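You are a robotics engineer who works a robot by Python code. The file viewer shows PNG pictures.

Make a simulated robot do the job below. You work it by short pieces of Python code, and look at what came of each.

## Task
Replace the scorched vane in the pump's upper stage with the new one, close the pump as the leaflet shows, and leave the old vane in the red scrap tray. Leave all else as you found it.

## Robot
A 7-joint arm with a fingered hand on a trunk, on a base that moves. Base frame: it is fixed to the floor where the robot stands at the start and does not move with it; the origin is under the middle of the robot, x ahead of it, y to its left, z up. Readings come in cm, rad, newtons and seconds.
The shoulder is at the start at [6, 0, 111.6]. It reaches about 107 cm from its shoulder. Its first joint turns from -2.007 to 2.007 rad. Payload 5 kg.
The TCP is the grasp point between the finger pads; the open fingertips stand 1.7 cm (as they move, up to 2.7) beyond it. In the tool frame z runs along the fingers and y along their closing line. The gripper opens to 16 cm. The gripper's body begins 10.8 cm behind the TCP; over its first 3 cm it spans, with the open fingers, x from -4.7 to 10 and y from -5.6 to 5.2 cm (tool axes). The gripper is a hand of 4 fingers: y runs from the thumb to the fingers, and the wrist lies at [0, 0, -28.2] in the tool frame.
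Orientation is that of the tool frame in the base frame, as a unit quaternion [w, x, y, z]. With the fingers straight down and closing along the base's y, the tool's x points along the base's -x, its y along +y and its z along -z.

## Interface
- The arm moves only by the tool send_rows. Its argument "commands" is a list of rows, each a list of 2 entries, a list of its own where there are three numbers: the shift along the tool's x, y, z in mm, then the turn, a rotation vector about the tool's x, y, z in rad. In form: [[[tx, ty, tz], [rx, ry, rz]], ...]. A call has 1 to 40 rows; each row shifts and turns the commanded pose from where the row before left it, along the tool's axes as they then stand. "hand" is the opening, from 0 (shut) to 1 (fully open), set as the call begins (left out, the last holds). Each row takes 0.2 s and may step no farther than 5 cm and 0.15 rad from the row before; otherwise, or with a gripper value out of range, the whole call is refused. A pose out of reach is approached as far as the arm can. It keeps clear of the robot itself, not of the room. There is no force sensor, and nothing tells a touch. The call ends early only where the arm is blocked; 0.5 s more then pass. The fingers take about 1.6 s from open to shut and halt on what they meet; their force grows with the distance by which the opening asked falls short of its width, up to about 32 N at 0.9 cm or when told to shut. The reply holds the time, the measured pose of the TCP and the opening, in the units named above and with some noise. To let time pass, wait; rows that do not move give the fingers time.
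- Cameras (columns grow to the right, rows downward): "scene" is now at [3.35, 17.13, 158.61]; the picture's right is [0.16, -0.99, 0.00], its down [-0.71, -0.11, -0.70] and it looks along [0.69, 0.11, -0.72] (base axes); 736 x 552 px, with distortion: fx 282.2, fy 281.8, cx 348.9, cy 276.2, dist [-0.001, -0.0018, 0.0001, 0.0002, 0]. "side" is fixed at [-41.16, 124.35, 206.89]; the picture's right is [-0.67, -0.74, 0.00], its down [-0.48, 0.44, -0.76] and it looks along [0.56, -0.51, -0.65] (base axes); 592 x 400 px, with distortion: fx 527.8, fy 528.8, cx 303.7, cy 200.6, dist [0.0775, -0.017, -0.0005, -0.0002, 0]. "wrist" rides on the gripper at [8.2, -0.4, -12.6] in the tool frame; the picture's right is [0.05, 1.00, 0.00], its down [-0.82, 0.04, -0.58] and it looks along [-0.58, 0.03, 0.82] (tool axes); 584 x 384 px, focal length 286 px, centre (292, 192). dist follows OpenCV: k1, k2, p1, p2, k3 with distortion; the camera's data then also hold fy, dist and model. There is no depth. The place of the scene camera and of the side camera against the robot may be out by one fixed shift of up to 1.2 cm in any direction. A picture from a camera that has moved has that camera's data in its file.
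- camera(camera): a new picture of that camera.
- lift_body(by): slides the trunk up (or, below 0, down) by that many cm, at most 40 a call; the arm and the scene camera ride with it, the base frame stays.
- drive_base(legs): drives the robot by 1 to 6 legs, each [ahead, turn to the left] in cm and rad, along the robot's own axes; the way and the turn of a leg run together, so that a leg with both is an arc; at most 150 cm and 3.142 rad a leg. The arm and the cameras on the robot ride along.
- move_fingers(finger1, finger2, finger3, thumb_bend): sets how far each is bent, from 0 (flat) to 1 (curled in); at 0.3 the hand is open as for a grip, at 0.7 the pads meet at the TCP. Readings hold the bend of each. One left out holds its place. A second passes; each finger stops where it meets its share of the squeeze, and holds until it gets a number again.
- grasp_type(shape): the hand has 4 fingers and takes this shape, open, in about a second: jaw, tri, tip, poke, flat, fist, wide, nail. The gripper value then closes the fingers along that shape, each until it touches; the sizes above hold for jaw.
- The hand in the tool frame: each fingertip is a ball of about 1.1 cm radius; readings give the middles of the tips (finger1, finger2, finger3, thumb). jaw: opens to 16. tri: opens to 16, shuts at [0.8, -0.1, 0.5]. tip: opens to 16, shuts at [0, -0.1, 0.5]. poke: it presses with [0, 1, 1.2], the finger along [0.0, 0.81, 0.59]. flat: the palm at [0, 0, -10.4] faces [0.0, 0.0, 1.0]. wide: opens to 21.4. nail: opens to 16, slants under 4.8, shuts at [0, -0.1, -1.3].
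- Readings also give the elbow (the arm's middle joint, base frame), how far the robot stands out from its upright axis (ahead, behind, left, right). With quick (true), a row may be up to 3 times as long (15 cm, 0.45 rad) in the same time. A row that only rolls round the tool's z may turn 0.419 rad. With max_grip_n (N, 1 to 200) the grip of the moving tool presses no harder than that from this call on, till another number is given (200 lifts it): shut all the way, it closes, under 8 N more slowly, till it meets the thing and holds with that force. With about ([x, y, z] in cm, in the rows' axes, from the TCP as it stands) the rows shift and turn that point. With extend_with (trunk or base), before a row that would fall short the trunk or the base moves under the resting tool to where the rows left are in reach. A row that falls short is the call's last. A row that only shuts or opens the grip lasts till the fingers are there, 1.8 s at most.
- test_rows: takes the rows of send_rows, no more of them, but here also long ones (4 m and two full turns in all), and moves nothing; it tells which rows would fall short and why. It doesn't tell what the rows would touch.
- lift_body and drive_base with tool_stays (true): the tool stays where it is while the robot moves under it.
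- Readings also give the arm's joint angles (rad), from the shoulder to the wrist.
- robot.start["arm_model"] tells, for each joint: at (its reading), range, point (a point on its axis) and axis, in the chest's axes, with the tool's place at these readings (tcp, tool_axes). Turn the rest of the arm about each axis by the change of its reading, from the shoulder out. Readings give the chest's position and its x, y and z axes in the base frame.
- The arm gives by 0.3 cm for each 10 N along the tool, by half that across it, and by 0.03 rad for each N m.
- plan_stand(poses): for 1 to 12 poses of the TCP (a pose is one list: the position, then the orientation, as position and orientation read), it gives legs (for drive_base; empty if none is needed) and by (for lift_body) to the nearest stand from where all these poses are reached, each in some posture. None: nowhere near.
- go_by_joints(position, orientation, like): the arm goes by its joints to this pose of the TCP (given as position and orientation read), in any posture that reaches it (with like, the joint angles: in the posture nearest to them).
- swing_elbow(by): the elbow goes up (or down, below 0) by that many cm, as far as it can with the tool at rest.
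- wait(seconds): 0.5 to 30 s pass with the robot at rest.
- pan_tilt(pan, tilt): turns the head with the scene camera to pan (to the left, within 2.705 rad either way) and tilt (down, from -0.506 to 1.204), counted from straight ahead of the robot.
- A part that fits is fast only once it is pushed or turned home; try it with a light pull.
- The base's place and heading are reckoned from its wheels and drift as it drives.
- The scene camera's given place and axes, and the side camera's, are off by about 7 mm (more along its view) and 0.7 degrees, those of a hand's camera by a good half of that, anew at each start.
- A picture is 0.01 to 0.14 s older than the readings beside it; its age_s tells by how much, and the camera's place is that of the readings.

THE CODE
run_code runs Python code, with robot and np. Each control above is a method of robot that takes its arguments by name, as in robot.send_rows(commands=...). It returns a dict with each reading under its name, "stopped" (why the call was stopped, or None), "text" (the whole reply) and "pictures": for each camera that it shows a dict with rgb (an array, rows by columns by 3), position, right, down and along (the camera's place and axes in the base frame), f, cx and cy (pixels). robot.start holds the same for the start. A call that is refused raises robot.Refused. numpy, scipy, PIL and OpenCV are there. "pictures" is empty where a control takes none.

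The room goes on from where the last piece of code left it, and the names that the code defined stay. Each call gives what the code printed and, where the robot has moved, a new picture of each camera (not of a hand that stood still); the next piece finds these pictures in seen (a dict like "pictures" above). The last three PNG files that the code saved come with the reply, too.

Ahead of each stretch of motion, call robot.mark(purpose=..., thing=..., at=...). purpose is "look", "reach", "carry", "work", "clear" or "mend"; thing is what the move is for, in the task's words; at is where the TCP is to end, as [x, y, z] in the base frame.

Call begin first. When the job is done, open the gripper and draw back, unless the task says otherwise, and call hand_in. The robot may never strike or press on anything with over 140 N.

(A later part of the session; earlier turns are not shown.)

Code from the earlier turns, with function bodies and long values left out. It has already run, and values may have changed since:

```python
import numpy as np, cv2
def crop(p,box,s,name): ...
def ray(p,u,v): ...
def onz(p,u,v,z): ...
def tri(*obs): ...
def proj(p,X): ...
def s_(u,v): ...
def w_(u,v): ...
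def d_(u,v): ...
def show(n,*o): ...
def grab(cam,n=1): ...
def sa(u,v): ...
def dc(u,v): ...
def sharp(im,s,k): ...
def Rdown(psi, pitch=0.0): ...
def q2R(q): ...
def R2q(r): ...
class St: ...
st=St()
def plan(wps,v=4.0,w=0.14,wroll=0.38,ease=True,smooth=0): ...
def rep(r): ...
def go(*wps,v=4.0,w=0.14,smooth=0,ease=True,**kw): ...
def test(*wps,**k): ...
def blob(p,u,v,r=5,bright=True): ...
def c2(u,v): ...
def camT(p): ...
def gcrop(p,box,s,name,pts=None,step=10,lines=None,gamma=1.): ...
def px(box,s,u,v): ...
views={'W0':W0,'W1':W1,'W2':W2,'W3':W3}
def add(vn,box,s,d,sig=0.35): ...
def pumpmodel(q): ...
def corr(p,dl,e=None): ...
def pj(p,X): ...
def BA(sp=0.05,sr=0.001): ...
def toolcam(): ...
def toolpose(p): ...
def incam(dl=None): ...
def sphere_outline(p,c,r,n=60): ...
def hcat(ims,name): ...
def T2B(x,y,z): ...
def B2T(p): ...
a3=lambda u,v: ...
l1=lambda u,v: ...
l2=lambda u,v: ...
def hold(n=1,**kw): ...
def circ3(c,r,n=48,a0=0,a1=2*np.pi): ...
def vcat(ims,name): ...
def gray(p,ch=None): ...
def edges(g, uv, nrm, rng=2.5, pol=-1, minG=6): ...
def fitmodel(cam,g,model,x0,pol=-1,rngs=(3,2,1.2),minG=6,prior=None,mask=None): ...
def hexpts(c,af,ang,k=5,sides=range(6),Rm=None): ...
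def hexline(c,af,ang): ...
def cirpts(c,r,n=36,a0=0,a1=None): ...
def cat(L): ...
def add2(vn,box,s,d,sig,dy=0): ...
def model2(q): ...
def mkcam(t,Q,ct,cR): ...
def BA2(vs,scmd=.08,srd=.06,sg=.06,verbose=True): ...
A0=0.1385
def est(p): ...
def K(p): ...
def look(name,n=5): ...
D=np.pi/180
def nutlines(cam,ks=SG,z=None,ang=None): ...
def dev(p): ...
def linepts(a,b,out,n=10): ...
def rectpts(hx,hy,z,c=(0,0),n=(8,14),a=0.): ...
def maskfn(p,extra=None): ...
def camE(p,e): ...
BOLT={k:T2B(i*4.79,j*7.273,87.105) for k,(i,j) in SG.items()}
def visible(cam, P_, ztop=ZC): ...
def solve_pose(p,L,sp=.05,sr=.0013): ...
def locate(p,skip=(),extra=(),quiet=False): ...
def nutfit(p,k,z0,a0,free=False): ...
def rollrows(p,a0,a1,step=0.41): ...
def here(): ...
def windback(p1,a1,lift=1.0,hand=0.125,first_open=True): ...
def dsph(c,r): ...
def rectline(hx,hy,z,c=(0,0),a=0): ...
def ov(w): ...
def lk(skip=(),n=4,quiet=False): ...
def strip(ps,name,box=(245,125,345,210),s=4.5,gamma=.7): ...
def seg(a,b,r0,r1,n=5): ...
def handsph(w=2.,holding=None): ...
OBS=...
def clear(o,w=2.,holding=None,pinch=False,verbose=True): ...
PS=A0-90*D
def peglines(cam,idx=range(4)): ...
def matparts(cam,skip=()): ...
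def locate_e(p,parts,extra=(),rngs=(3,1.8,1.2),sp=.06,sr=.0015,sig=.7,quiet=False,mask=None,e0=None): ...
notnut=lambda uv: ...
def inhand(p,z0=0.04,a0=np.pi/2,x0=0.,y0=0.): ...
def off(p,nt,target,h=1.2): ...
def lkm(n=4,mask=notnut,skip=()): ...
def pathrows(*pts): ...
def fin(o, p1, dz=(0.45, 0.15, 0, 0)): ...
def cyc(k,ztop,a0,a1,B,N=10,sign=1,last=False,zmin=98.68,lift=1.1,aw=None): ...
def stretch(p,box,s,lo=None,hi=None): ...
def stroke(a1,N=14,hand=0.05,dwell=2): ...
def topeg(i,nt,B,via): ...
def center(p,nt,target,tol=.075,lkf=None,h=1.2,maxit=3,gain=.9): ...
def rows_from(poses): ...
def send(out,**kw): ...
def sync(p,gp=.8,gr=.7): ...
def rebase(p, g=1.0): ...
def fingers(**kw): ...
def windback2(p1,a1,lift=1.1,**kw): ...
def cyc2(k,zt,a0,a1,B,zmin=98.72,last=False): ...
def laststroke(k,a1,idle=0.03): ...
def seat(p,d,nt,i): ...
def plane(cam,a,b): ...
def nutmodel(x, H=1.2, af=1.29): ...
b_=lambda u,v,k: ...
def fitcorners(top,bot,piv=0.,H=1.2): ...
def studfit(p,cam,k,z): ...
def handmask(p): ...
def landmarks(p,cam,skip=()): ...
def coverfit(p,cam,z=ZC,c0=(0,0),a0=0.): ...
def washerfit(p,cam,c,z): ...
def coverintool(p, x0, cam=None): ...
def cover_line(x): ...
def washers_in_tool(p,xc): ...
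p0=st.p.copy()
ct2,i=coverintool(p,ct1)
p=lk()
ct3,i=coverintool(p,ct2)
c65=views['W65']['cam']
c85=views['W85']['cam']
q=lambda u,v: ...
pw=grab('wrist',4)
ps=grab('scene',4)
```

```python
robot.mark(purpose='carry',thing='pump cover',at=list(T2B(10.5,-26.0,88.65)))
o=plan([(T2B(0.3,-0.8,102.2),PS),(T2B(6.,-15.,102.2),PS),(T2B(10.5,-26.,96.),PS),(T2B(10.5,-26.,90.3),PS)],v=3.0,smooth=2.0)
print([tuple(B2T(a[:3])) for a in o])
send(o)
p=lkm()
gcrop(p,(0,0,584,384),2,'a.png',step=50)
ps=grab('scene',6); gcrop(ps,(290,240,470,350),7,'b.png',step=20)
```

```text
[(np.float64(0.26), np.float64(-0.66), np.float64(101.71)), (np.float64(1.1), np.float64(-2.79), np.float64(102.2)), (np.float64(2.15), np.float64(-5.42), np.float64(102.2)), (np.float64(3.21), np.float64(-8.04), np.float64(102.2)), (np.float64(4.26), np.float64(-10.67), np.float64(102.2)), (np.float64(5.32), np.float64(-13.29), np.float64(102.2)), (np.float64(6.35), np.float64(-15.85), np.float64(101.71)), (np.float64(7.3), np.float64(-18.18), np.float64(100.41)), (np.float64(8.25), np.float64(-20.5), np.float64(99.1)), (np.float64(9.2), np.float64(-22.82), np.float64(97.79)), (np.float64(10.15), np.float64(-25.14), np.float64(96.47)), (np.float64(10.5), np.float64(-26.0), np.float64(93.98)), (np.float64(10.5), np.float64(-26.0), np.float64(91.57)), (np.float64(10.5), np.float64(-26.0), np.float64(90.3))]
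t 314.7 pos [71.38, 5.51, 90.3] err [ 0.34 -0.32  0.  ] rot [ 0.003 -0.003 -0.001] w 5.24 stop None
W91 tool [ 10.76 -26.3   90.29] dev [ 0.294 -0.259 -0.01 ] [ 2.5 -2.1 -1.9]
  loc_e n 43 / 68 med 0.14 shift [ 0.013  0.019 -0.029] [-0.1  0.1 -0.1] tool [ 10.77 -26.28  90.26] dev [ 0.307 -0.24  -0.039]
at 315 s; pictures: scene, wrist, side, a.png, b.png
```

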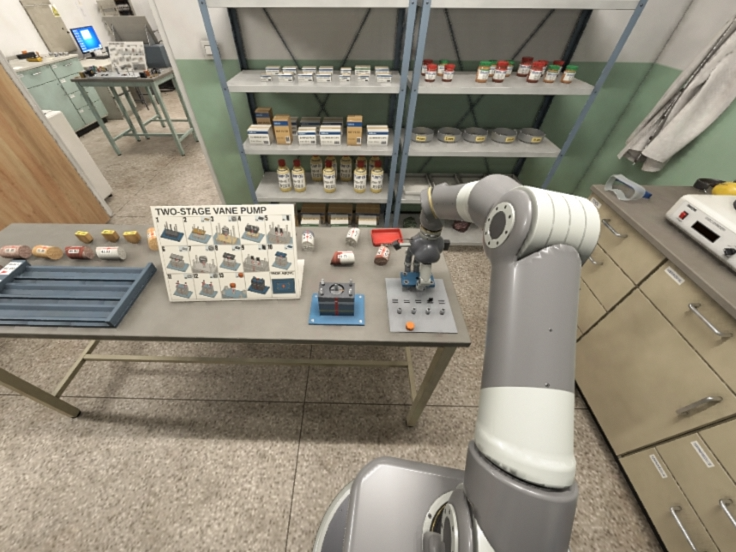

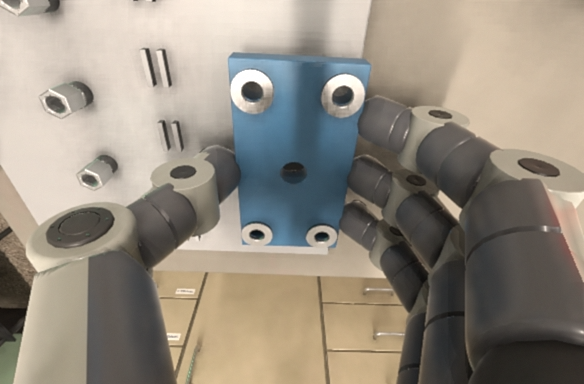

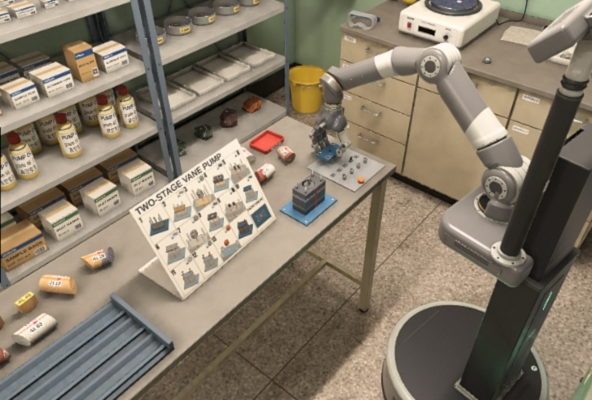

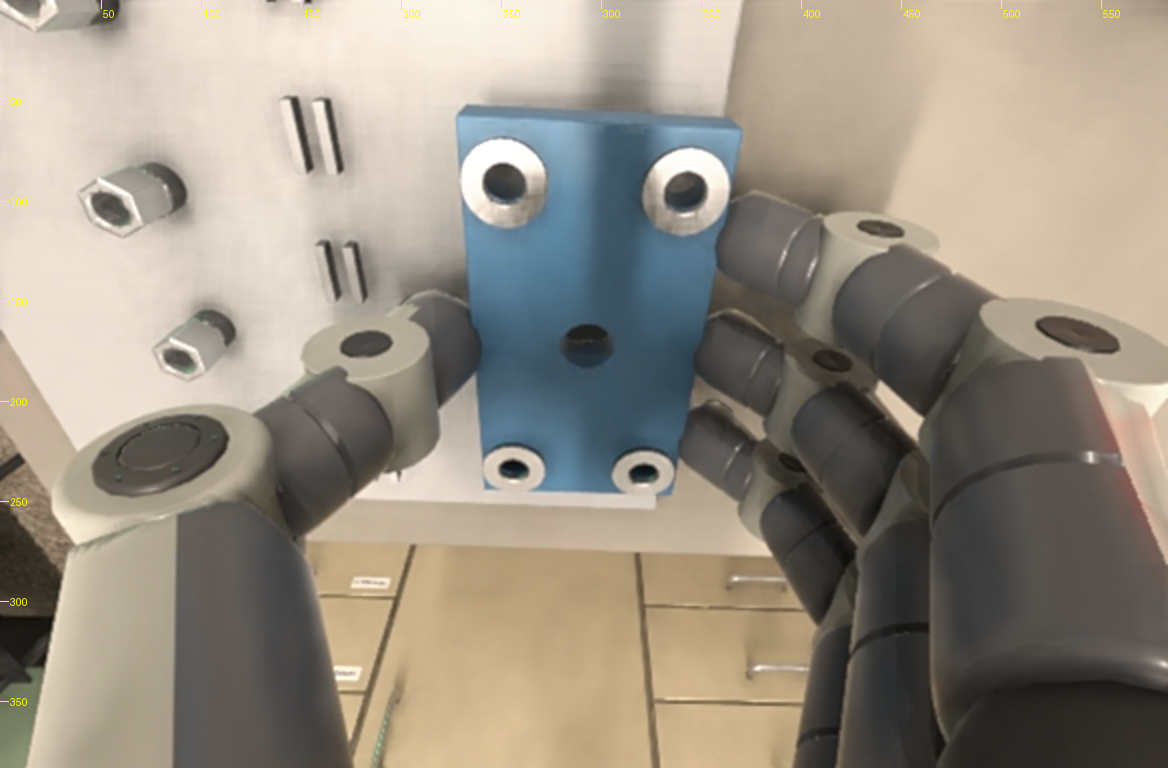

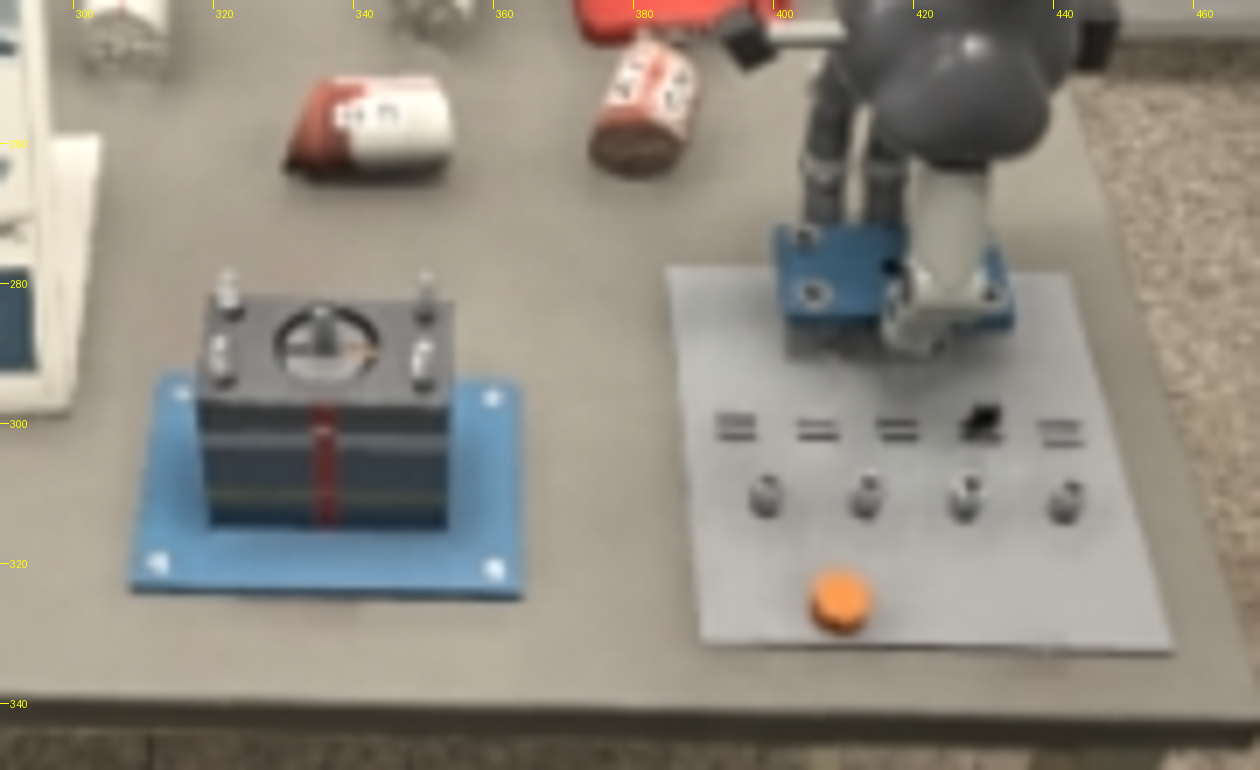

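```python
sync(p,.5)
send(pathrows(T2B(10.5,-26,89.5),T2B(10.5,-26,89.0),T2B(10.5,-26,88.75),T2B(10.5,-26,88.6)))
p=lkm()
print(ct3)
gcrop(p,(120,0,460,300),3,'a.png',step=50)
```

```text
t 315.7 pos [70.91, 5.96, 88.87] err [-0.13  0.13  0.27] rot [ 0.003 -0.003 -0.001] w 5.24 stop None
W92 tool [ 10.37 -25.91  88.79] dev [-0.139  0.073  0.186] [ 2.6 -1.4 -1.4]
  loc_e n 41 / 55 med 0.14 shift [ 0.022  0.043 -0.026] [-0.1 -0.1 -0.6] tool [ 10.4  -25.87  88.76] dev [-0.116  0.116  0.161]
[ 0.13708196 -0.05791348  0.08823102 -0.01166631  0.00743323 -0.0039266 ]
at 316 s; pictures: scene, wrist, side, a.png
```

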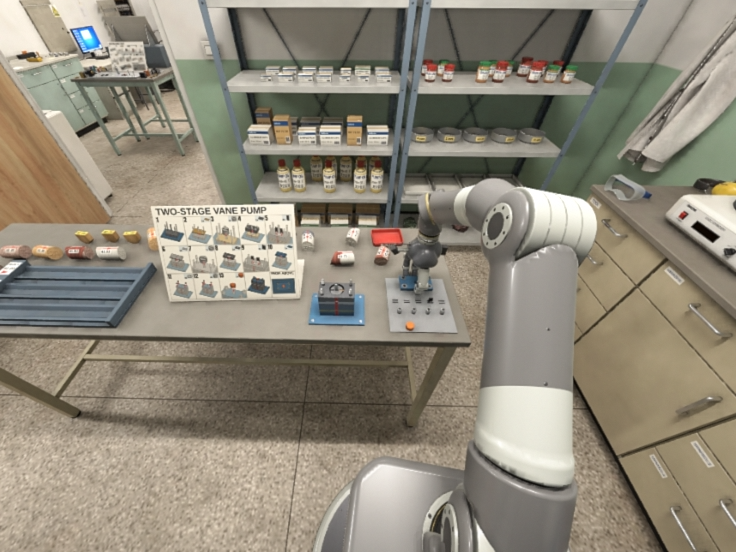

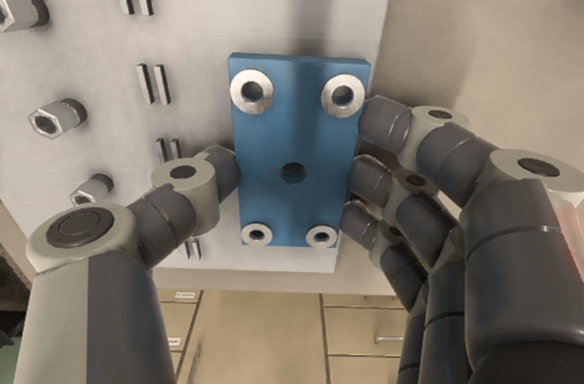

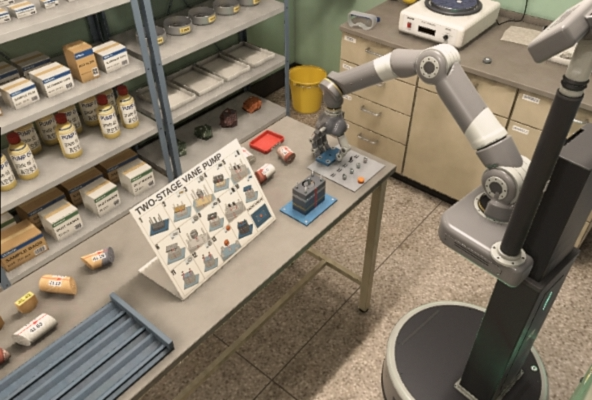

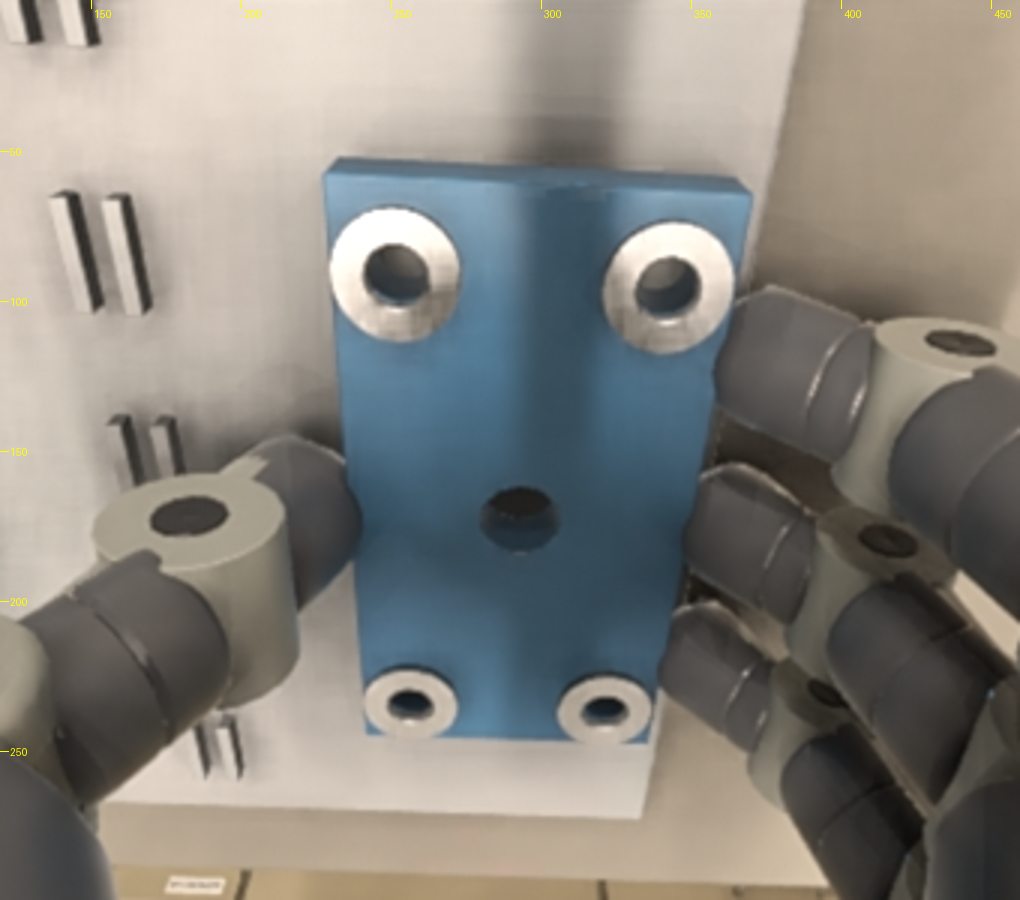

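```python
for nm in ('W91','W92'):
    x,i=coverintool(views[nm],ct3); print(nm,x.round(3))
print(st.last['fingertips'],st.last['bend'])
```

```text
W91 [ 0.147 -0.051  0.108  0.008  0.001 -0.004]
W92 [ 0.16  -0.053  0.063  0.005  0.003 -0.004]
[[2.97, 3.67, 0.64], [0.06, 3.67, 0.64], [-2.98, 3.7, 0.7], [0.03, -3.87, 0.41]] [0.57, 0.57, 0.57, 0.57]
at 316 s; pictures: none, as the robot has not moved
```

```python
robot.mark(purpose='clear',thing='pump cover',at=list(T2B(10.4,-25.9,92)))
hold(2,hand=0.44)
p=lkm(); pc_rails=p
x,i=coverintool(p,[0.16,-0.053,0.063,0.005,0.003,-0.004]); print(x.round(3),i['n'],i['rms'],washers_in_tool(p,x))
print(st.last['fingertips'], st.last["joints allow a turn about the tool's z of"])
gcrop(p,(120,0,460,300),3,'a.png',step=50)
```

```text
t 317.1 pos [70.99, 5.83, 88.71] err [-0.05 -0.    0.11] rot [ 0.002 -0.004 -0.003] w 6.99 stop None
W93 tool [ 10.47 -25.92  88.69] dev [-0.038  0.079  0.088] [ 1.2 -2.6 -2.3]
  loc_e n 45 / 62 med 0.19 shift [-0.094  0.041 -0.064] [0.2 0.3 0.1] tool [ 10.39 -25.86  88.62] dev [-0.132  0.12   0.024]
[ 0.151 -0.062 -0.058  0.001  0.003 -0.003] 66 0.10334269052694821 {'NL': ([-0.016, -0.104], 34), 'FL': ([-0.027, -0.104], 35), 'NR': ([-0.028, -0.14], 33), 'FR': ([-0.035, -0.136], 31)}
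[[3.05, 4.5, 0.65], [-0.09, 4.51, 0.71], [-3.04, 4.65, 0.65], [0.0, -4.77, 0.48]] [4.887, -2.967]
at 317 s; pictures: scene, wrist, side, a.png
```

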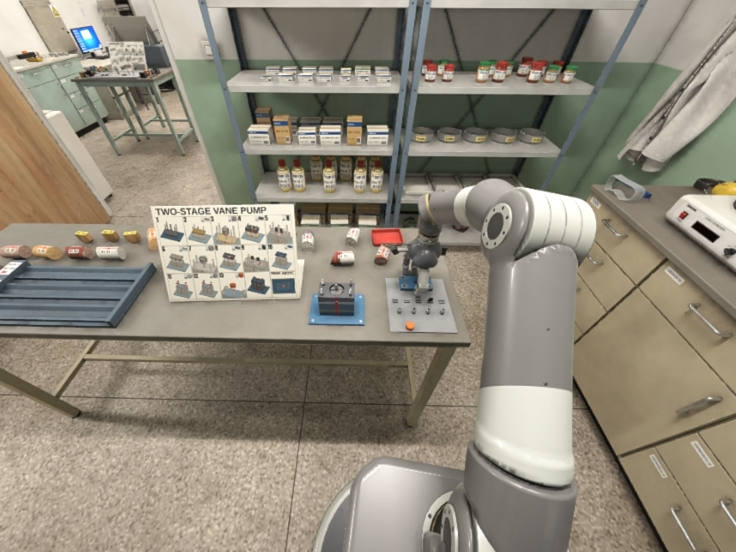

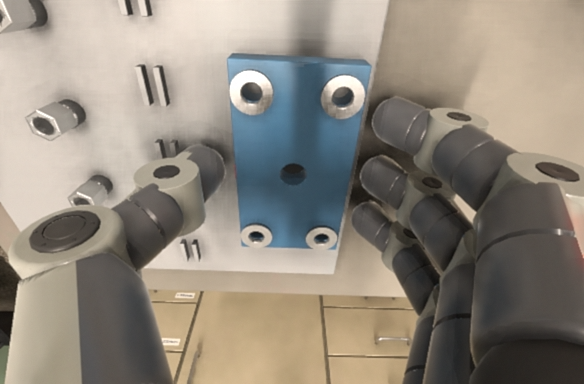

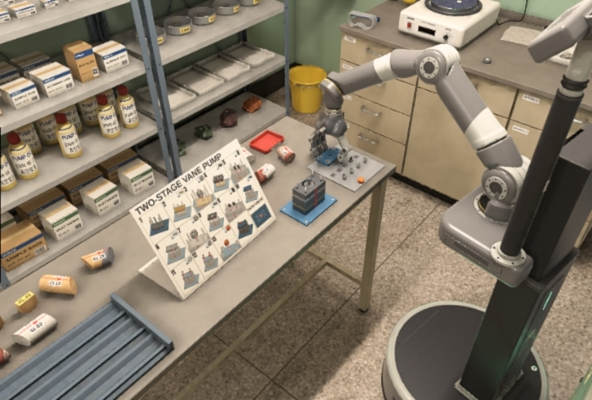

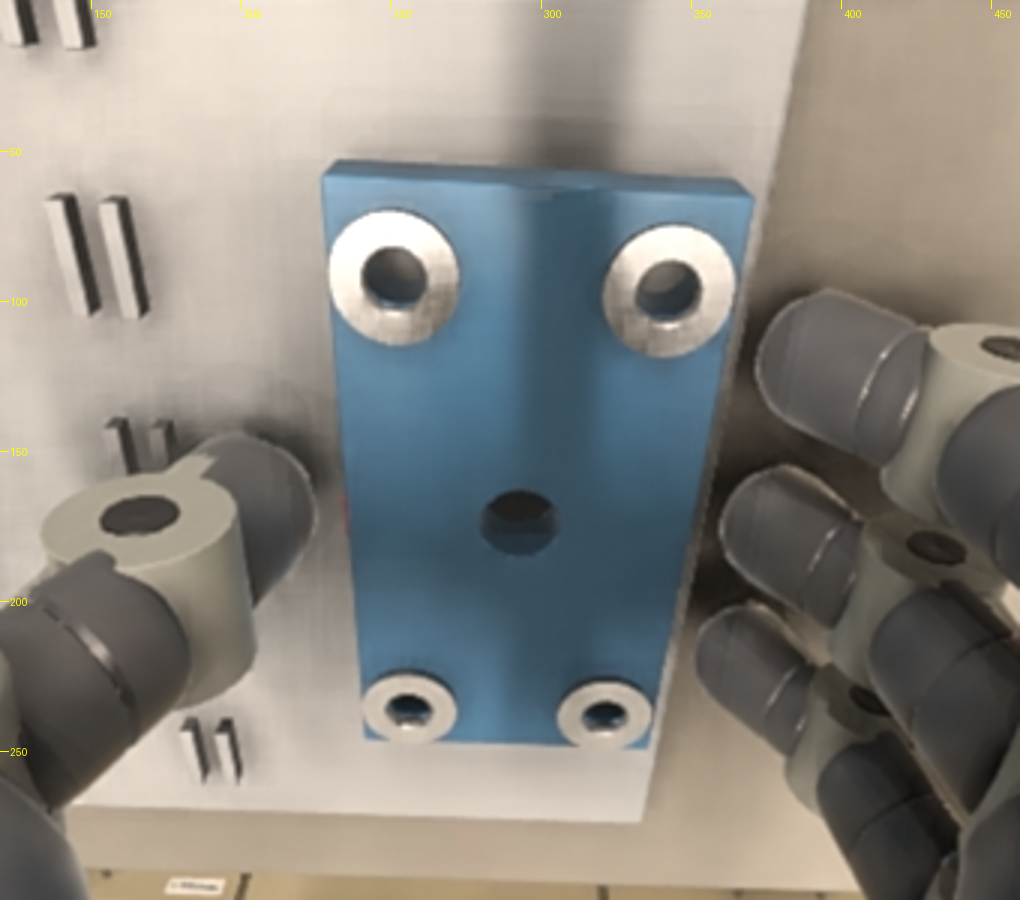

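```python
COVER_RAILS=B2T(p['t']+p['Q'].apply(x[:3])); print(COVER_RAILS)
robot.mark(purpose='reach',thing='scorched vane',at=list(T2B(0,-6.5,101.2)))
o=plan([(T2B(10.5,-26,93.0),PS),(T2B(6,-17,101.5),PS),(T2B(0,-6.5,101.2),PS)],v=4.0,smooth=2.0)
print([tuple(map(float,B2T(a[:3]))) for a in o])
send(o)
p=lk(n=8)
gcrop(p,(0,0,584,384),2,'a.png',step=50)
gcrop(p,(220,0,370,130),8,'b.png',step=10,gamma=.7)
```

```text
[ 10.32 -25.71  88.68]
[(10.5, -26.0, 90.34), (10.22, -25.44, 93.47), (8.91, -22.82, 96.0), (7.59, -20.18, 98.5), (6.25, -17.52, 100.97), (4.41, -14.23, 101.42), (2.5, -10.87, 101.32), (0.86, -8.01, 101.24), (-0.0, -6.5, 101.2)]
t 319.5 pos [57.95, 23.67, 101.25] err [ 0.01 -0.03  0.05] rot [ 0.002 -0.004 -0.003] w 6.99 stop None
W94 tool [ -0.    -6.57 101.24] dev [ 0.007 -0.072  0.039] [ 1.3 -2.4 -2.2]
  loc [] shift [0. 0. 0.] res None tool [ -0.    -6.57 101.24] dev [ 0.007 -0.072  0.039]
at 319 s; pictures: scene, wrist, side, a.png, b.png
```

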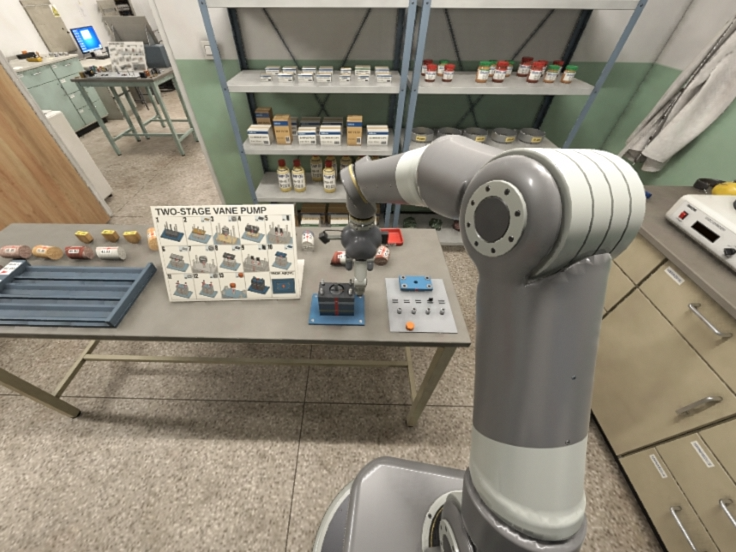

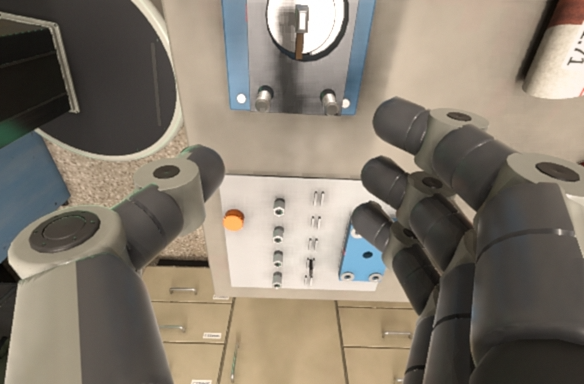

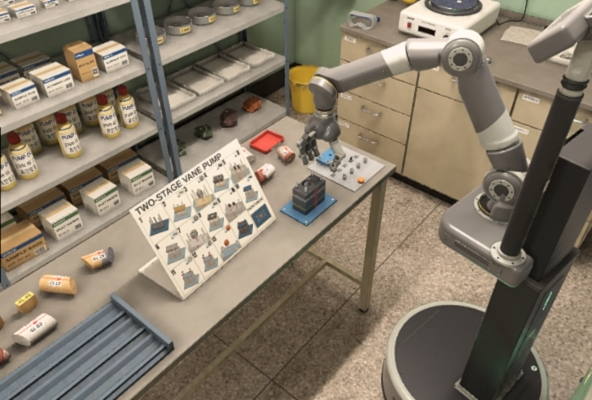

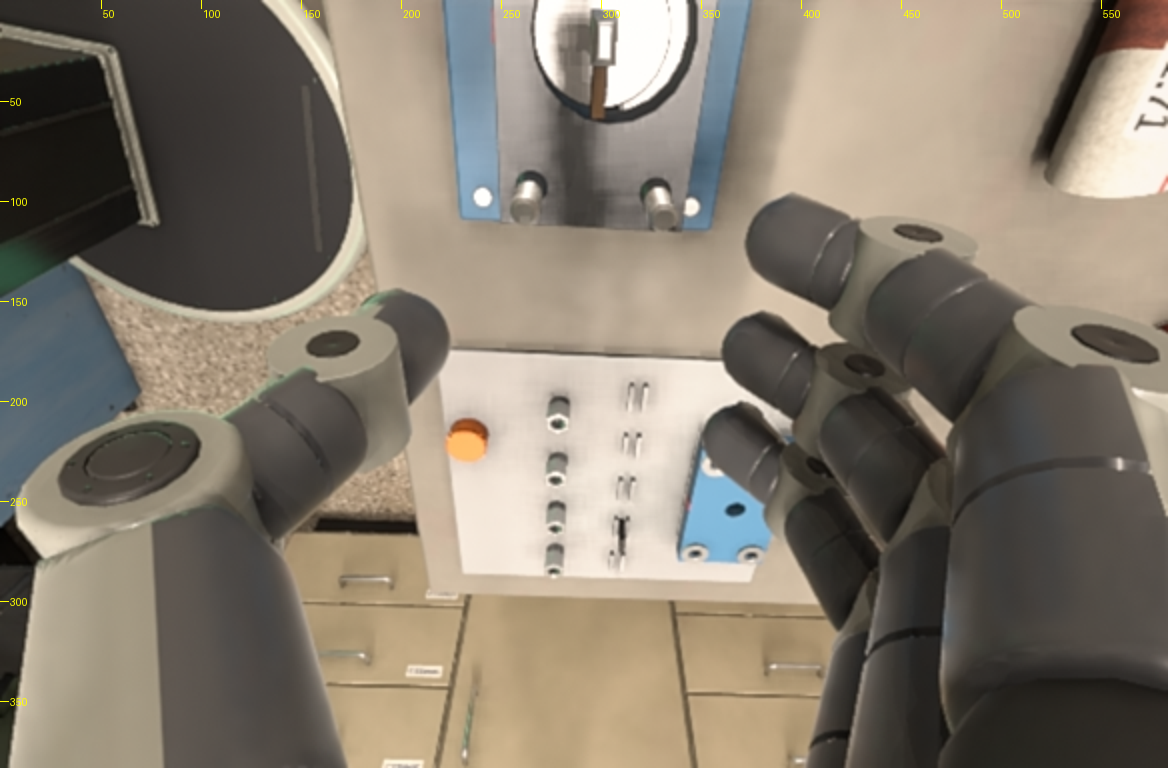

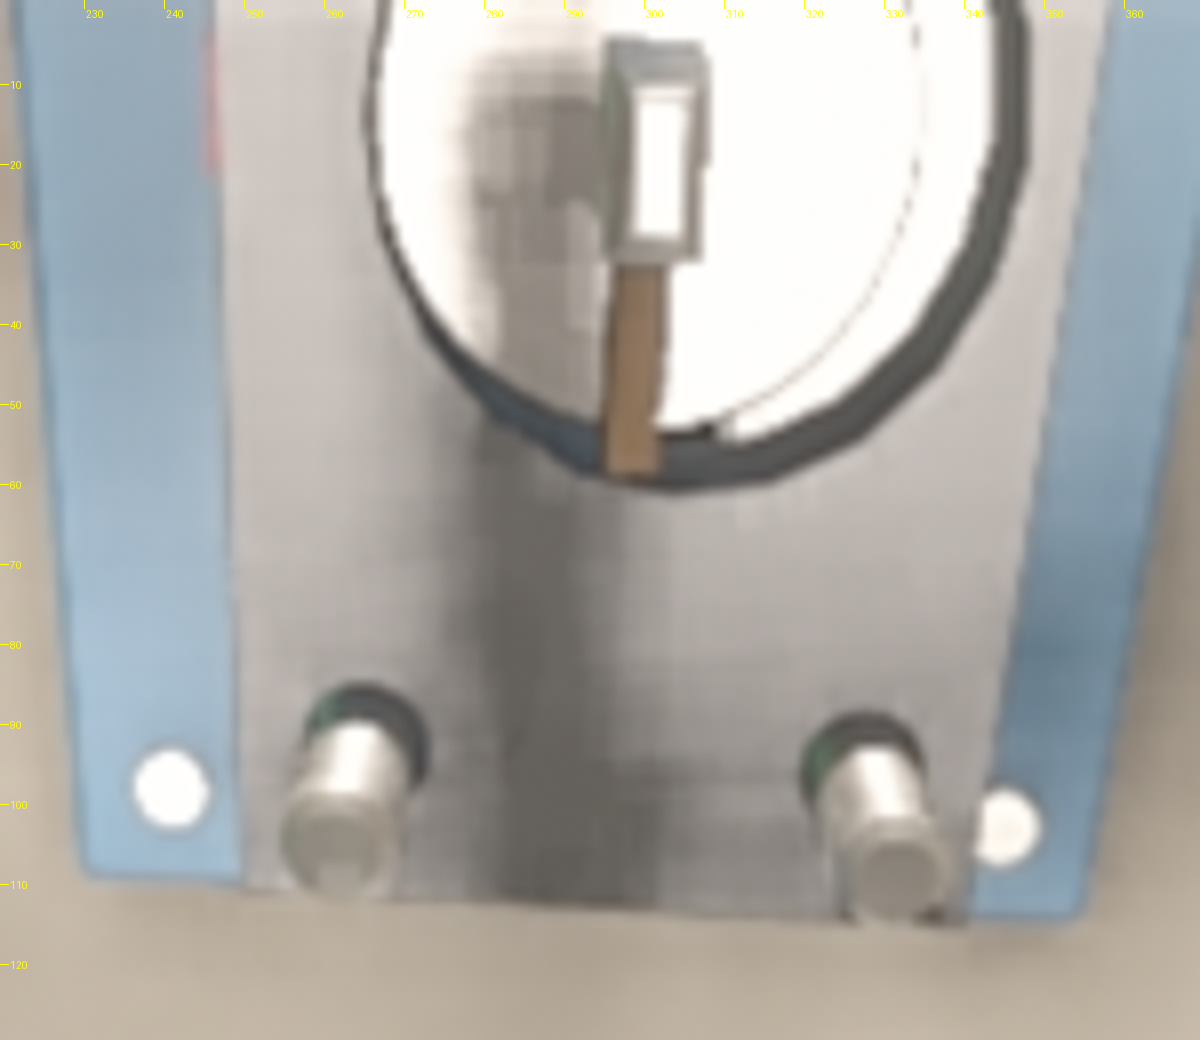

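```python
ps=grab('scene',30); views['S_open']=ps
pd=grab('side',30); views['D_open']=pd
gcrop(ps,(312,270,362,320),20,'a.png',step=10,gamma=.8)
gcrop(pd,(285,165,335,215),20,'b.png',step=10,gamma=.8)
```

```text
at 319 s; pictures: a.png, b.png
```

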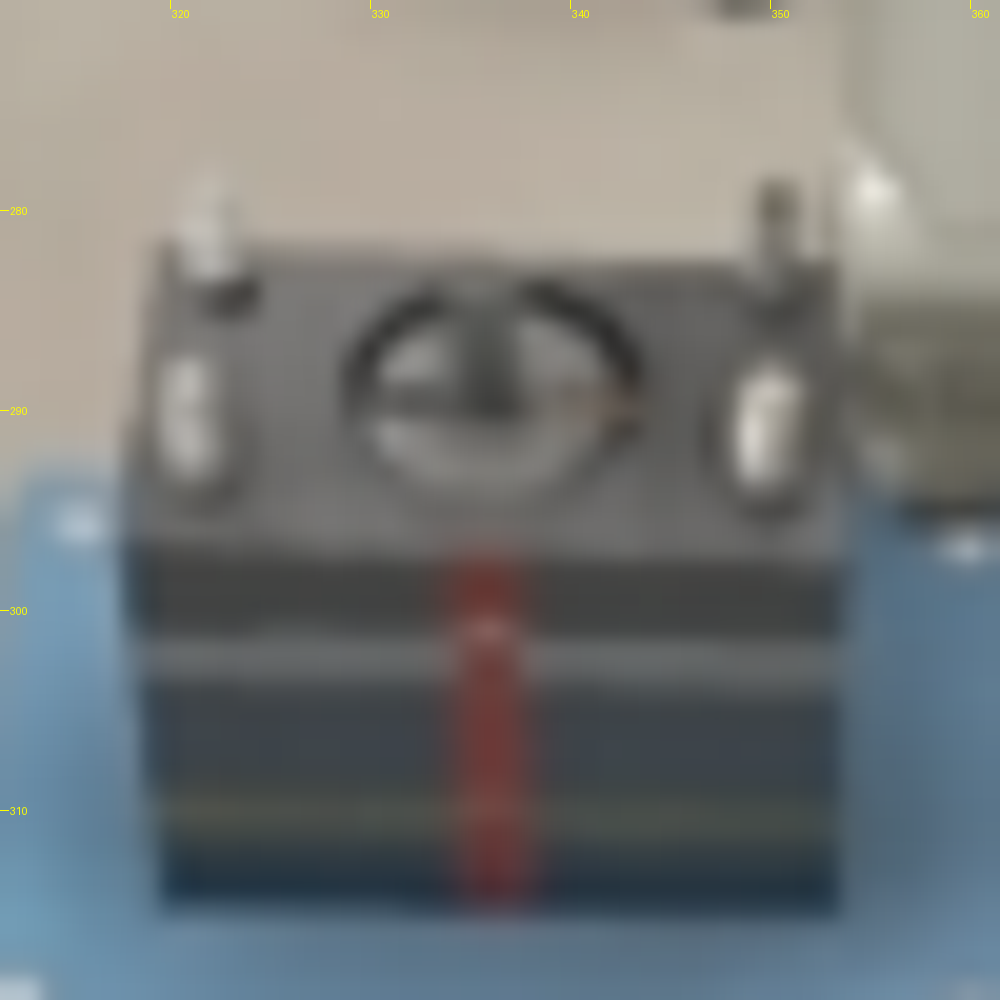

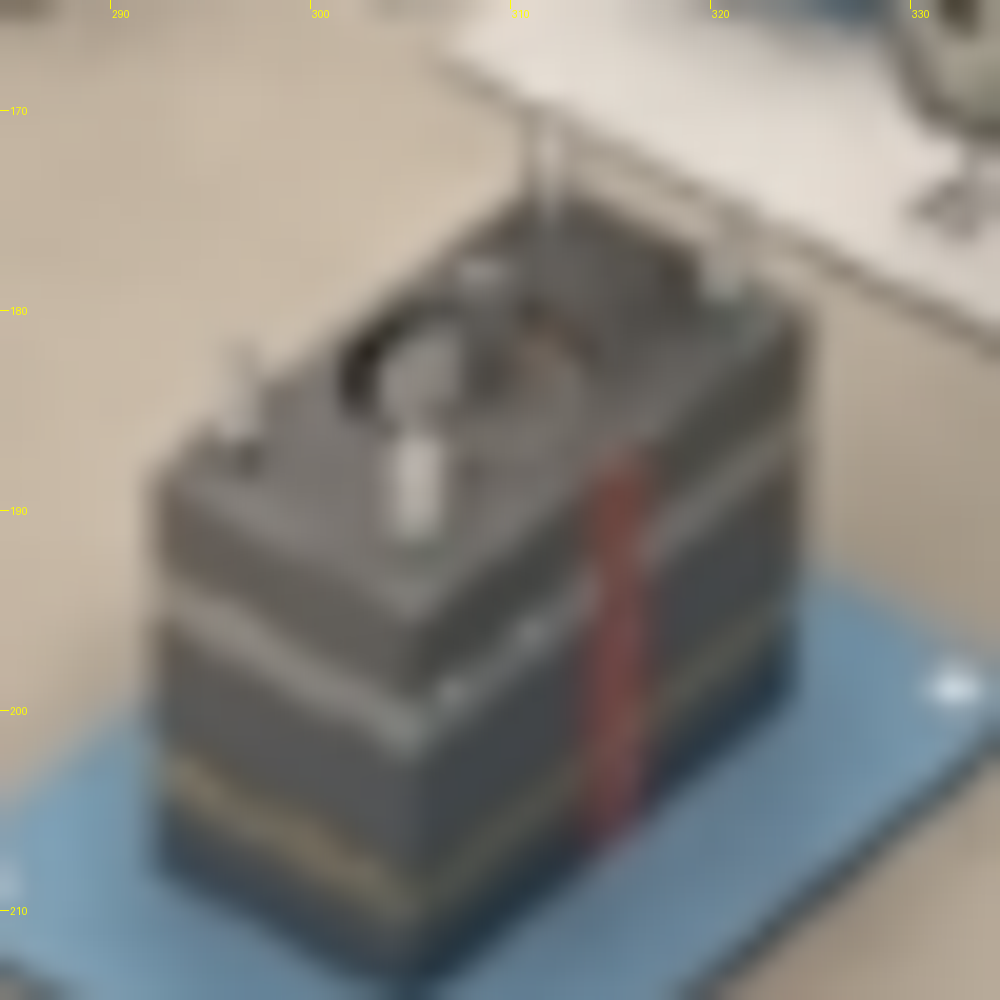

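```python
print({k:B2T(v) for k,v in BOLT.items()}); print(OBS)
p=views['W94']
_handmask_tip=handmask
def darkmask(p):
    return p['hm'] if 'hm' in p else _handmask_tip(p)
handmask=darkmask
m=np.zeros((384,584),np.uint8)
cv2.fillPoly(m,[np.int32([[0,200],[130,150],[190,140],[228,160],[228,190],[205,240],[150,280],[180,384],[0,384]])],1)
cv2.fillPoly(m,[np.int32([[368,92],[480,100],[584,150],[584,384],[395,384],[395,270],[348,225],[355,165]])],1)
p['hm']=m
locate(p)
L=p['L']
locate_e(p,matparts(K(p)),extra=L,mask=notnut)
cam=p['cam']; print('cam',B2T(cam['position']))
g=gray(p)
# bore top edge
ZR=95.75
x,i=fitmodel(cam,g,lambda x:cirpts(T2B(x[0],x[1],ZR),x[2],40,A0-np.pi-.1,A0+.1),[.3,0,2.27],pol=1,rngs=(2,1.3,1),prior=[.5,.5,.5],mask=maskfn(p)); print('bore',x.round(3),i['n'],i['rms'])
bore=x
x,i=fitmodel(cam,g,lambda x:rectpts(x[3],x[4],ZR,x[:2],a=x[2],n=(14,24)),[0,0,0,2.85,5.25],pol=0,rngs=(2,1.3,1),prior=[.3,.03,.05,.2,.2],mask=maskfn(p),minG=3); print('ring',x.round(3),i['n'],i['rms'])
for nm,(u,v) in dict(vane_out_L=(295.2,58.5),vane_out_R=(301.8,58.6),vane_in_L=(296,33),vane_in_R=(303,33),rot_R=(334.5,12),rot_a=(329,37),rot_b=(318,47.5),rot_c=(305,52.5),rot_d=(288,50.5),rot_e=(276,42),rot_L=(267,14)).items():
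    print(nm,[tuple(map(float,B2T(onz(cam,u,v,z))[:2])) for z in (95.75,95.2,94.7,94.2,93.65)])
gcrop(p,(255,0,355,70),12,'a.png',step=5,gamma=2.)
```

```text
{'NL': array([-4.79,  7.27, 87.1 ]), 'FL': array([ 4.79,  7.27, 87.1 ]), 'NR': array([-4.79, -7.27, 87.1 ]), 'FR': array([ 4.79, -7.27, 87.1 ])}
{'pump': ((-2.9, -5.3, 86), (2.9, 5.3, 98.35)), 'base': ((-6, -8.5, 86), (6, 8.5, 87.15)), 'table': ((-11, -45, 80), (50, 100, 86.6)), 'core1': ((18, -7, 86), (26.5, 4.5, 91.5)), 'core2': ((18.5, -20, 86), (29, -11, 91.5)), 'vane': ((3.2, -30.6, 86), (3.9, -29, 88.6))}
  loc [] shift [0. 0. 0.] res None tool [ -0.    -6.57 101.24] dev [ 0.007 -0.072  0.039]
  loc_e n 123 / 149 med 0.23 shift [-0.014  0.013 -0.023] [ 0.7  0.4 -0.2] tool [ -0.02  -6.56 101.22] dev [-0.007 -0.06   0.017]
cam [ -0.48   1.19 113.45]
bore [0.356 0.014 2.202] 40 0.11923519132566518
ring [ 0.062 -0.001 -0.003  2.858  5.281] 38 0.1115176671111036
vane_out_L [(-0.14, -2.06), (-0.13, -2.17), (-0.12, -2.26), (-0.11, -2.35), (-0.1, -2.45)]
vane_out_R [(0.24, -2.05), (0.26, -2.15), (0.28, -2.24), (0.3, -2.34), (0.32, -2.44)]
vane_in_L [(-0.17, -0.79), (-0.16, -0.85), (-0.15, -0.9), (-0.14, -0.96), (-0.13, -1.02)]
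vane_in_R [(0.21, -0.77), (0.23, -0.83), (0.25, -0.88), (0.27, -0.94), (0.3, -1.0)]
rot_R [(1.8, 0.28), (1.87, 0.25), (1.93, 0.23), (2.0, 0.2), (2.07, 0.17)]
rot_a [(1.65, -0.89), (1.72, -0.95), (1.78, -1.01), (1.84, -1.07), (1.9, -1.14)]
rot_b [(1.1, -1.44), (1.15, -1.52), (1.19, -1.59), (1.24, -1.67), (1.29, -1.75)]
rot_c [(0.39, -1.73), (0.42, -1.82), (0.45, -1.9), (0.47, -1.98), (0.5, -2.07)]
rot_d [(-0.57, -1.67), (-0.57, -1.76), (-0.57, -1.84), (-0.58, -1.92), (-0.58, -2.01)]
rot_e [(-1.25, -1.28), (-1.27, -1.35), (-1.29, -1.42), (-1.32, -1.49), (-1.34, -1.57)]
rot_L [(-1.74, 0.02), (-1.78, -0.02), (-1.82, -0.05), (-1.85, -0.08), (-1.89, -0.12)]
at 319 s; pictures: a.png
```

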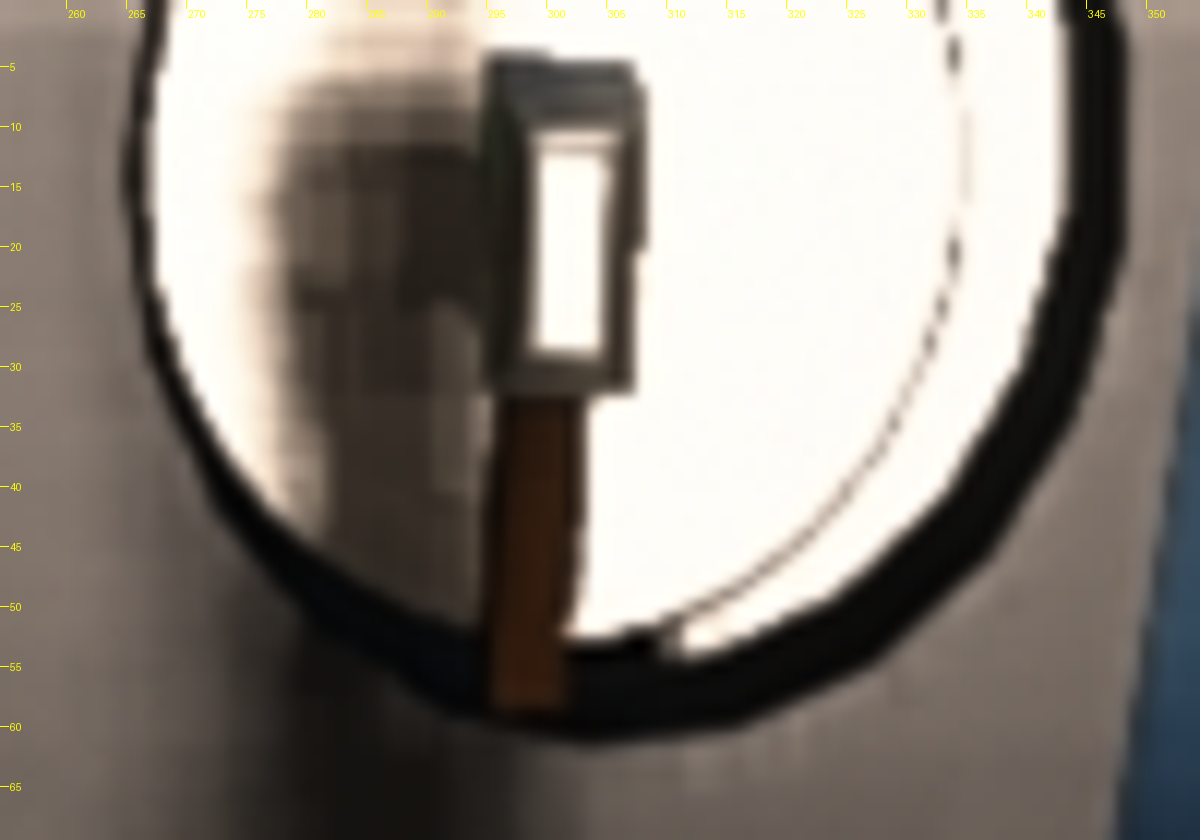

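```python
for k,v in views.items():
    if 'cmd' in v: 
        a=(v['cmd'][1]-A0)/D
        if a>-30 or a<-200: print(k,B2T(v['cmd'][0]),round(a),end=' | ')
print()
print([k for k in views if 'cmd' not in views[k]])
gcrop(ps,(145,200,305,305),8,'a.png',step=0)
gcrop(pd,(130,135,280,300),7,'b.png',step=0)
```

```text
W0 [-17.28 -26.14 115.34] -8 | W1 [  2.31  27.81 107.  ] 4 | W9 [ -1.9   -4.09 101.2 ] -240 | W10 [-1.68 -3.96 98.75] -240 | W11 [-1.68 -3.96 98.53] -240 | W14 [-1.68 -3.96 98.53] 60 | W15 [-1.68 -3.96 98.53] 60 | W16 [-1.73 -4.   98.55] -240 | W17 [-1.73 -4.   98.55] -240 | W18 [-1.73 -4.   98.55] -240 | W19 [-1.73 -4.   98.55] 60 | W20 [-1.77 -4.   98.57] -240 | W21 [-1.88 -4.08 98.58] 60 | W22 [-1.83 -4.07 98.68] -300 | W23 [-1.83 -4.07 98.84] -240 | W24 [-1.83 -4.07 98.94] -240 | W25 [-1.83 -4.07 98.94] 60 | W26 [-1.83 -4.07 99.24] 60 | W32 [ -1.9    4.09 100.4 ] -240 | W33 [-1.82  4.07 98.68] -240 | W34 [-1.82  4.07 98.68] -240 | W35 [-1.81  4.04 98.55] -236 | W36 [-1.81  4.04 98.55] -204 | W37 [-1.81  4.04 98.55] 60 | W38 [-1.82  4.07 98.6 ] -240 | W39 [-1.8   4.1  98.59] -240 | W40 [-1.8   4.1  98.63] -240 | W41 [-1.8   4.1  98.74] -240 | W42 [-1.7   4.08 98.79] 60 | W43 [-1.7   4.08 99.09] 60 | W49 [  1.9   -4.09 100.3 ] -240 | W50 [ 1.9  -4.09 98.55] -240 | W51 [ 1.9  -4.09 98.55] -240 | W52 [ 1.84 -4.12 98.55] -240 | W53 [ 1.84 -4.12 98.55] -240 | W54 [ 1.84 -4.12 98.55] -208 | W55 [ 1.79 -4.16 98.67] -240 | W56 [ 1.86 -4.08 98.72] -236 | W57 [ 1.86 -4.08 98.74] -236 | W58 [ 1.86 -4.08 98.84] -236 | W59 [ 1.86 -4.08 98.84] 60 | W60 [ 1.86 -4.08 99.14] 60 | W67 [  1.9    4.09 100.3 ] -235 | W68 [ 1.9   4.09 98.6 ] -234 | W69 [ 1.9   4.09 98.6 ] -202 | W77 [ 1.88  4.11 98.83] 88 | W78 [ 1.88  4.11 99.18] 88 | 
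['S_open', 'D_open']
at 319 s; pictures: a.png, b.png
```

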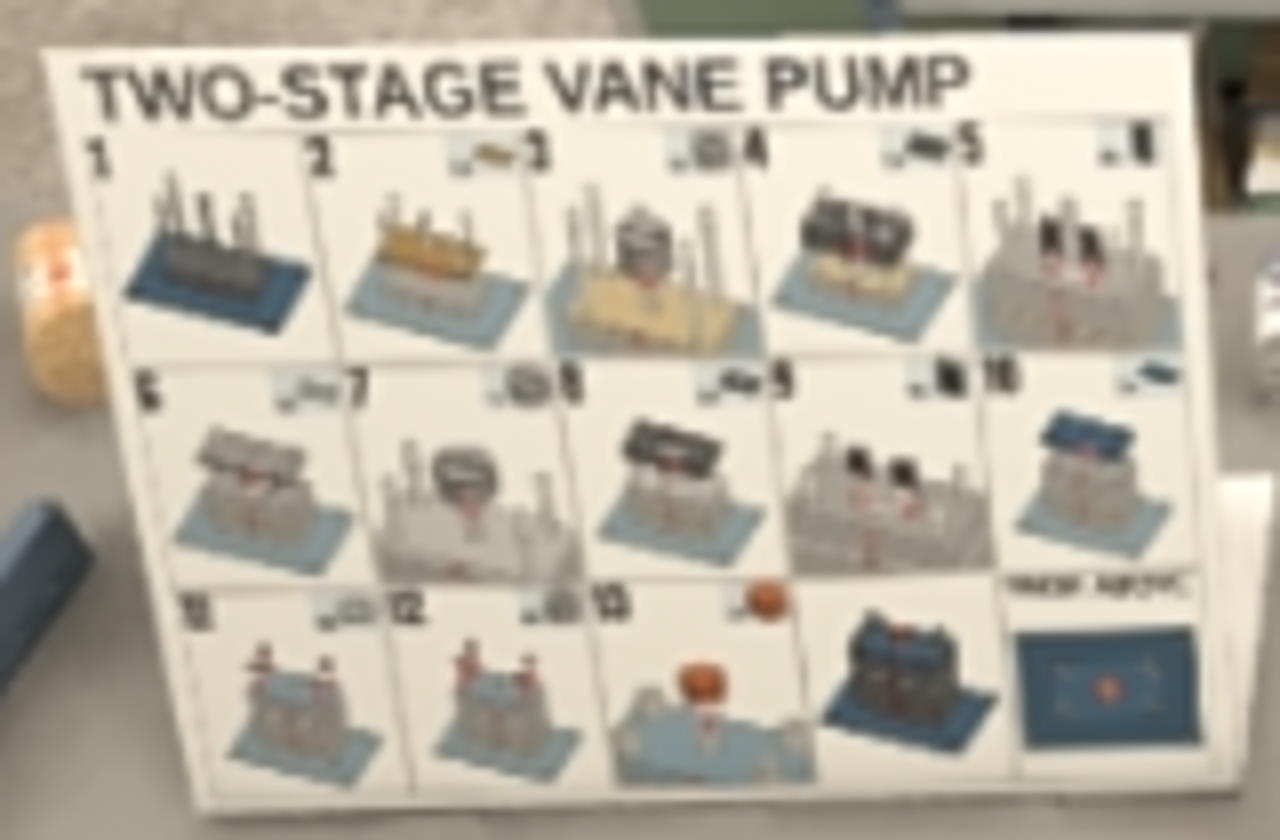

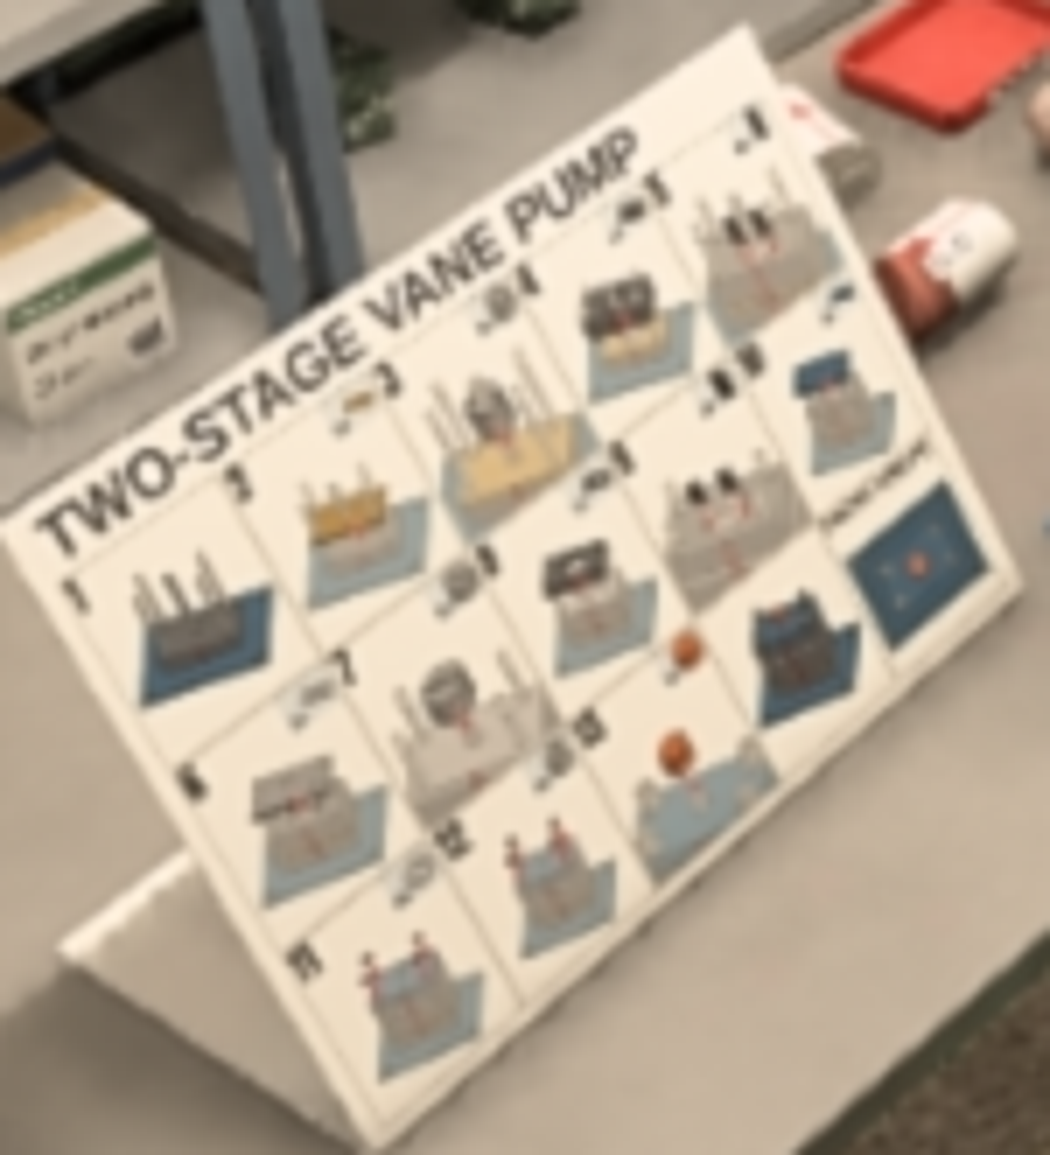

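```python
gcrop(views['W1'],(0,0,584,384),2.4,'a.png',step=50)
```

```text
at 319 s; pictures: a.png
```

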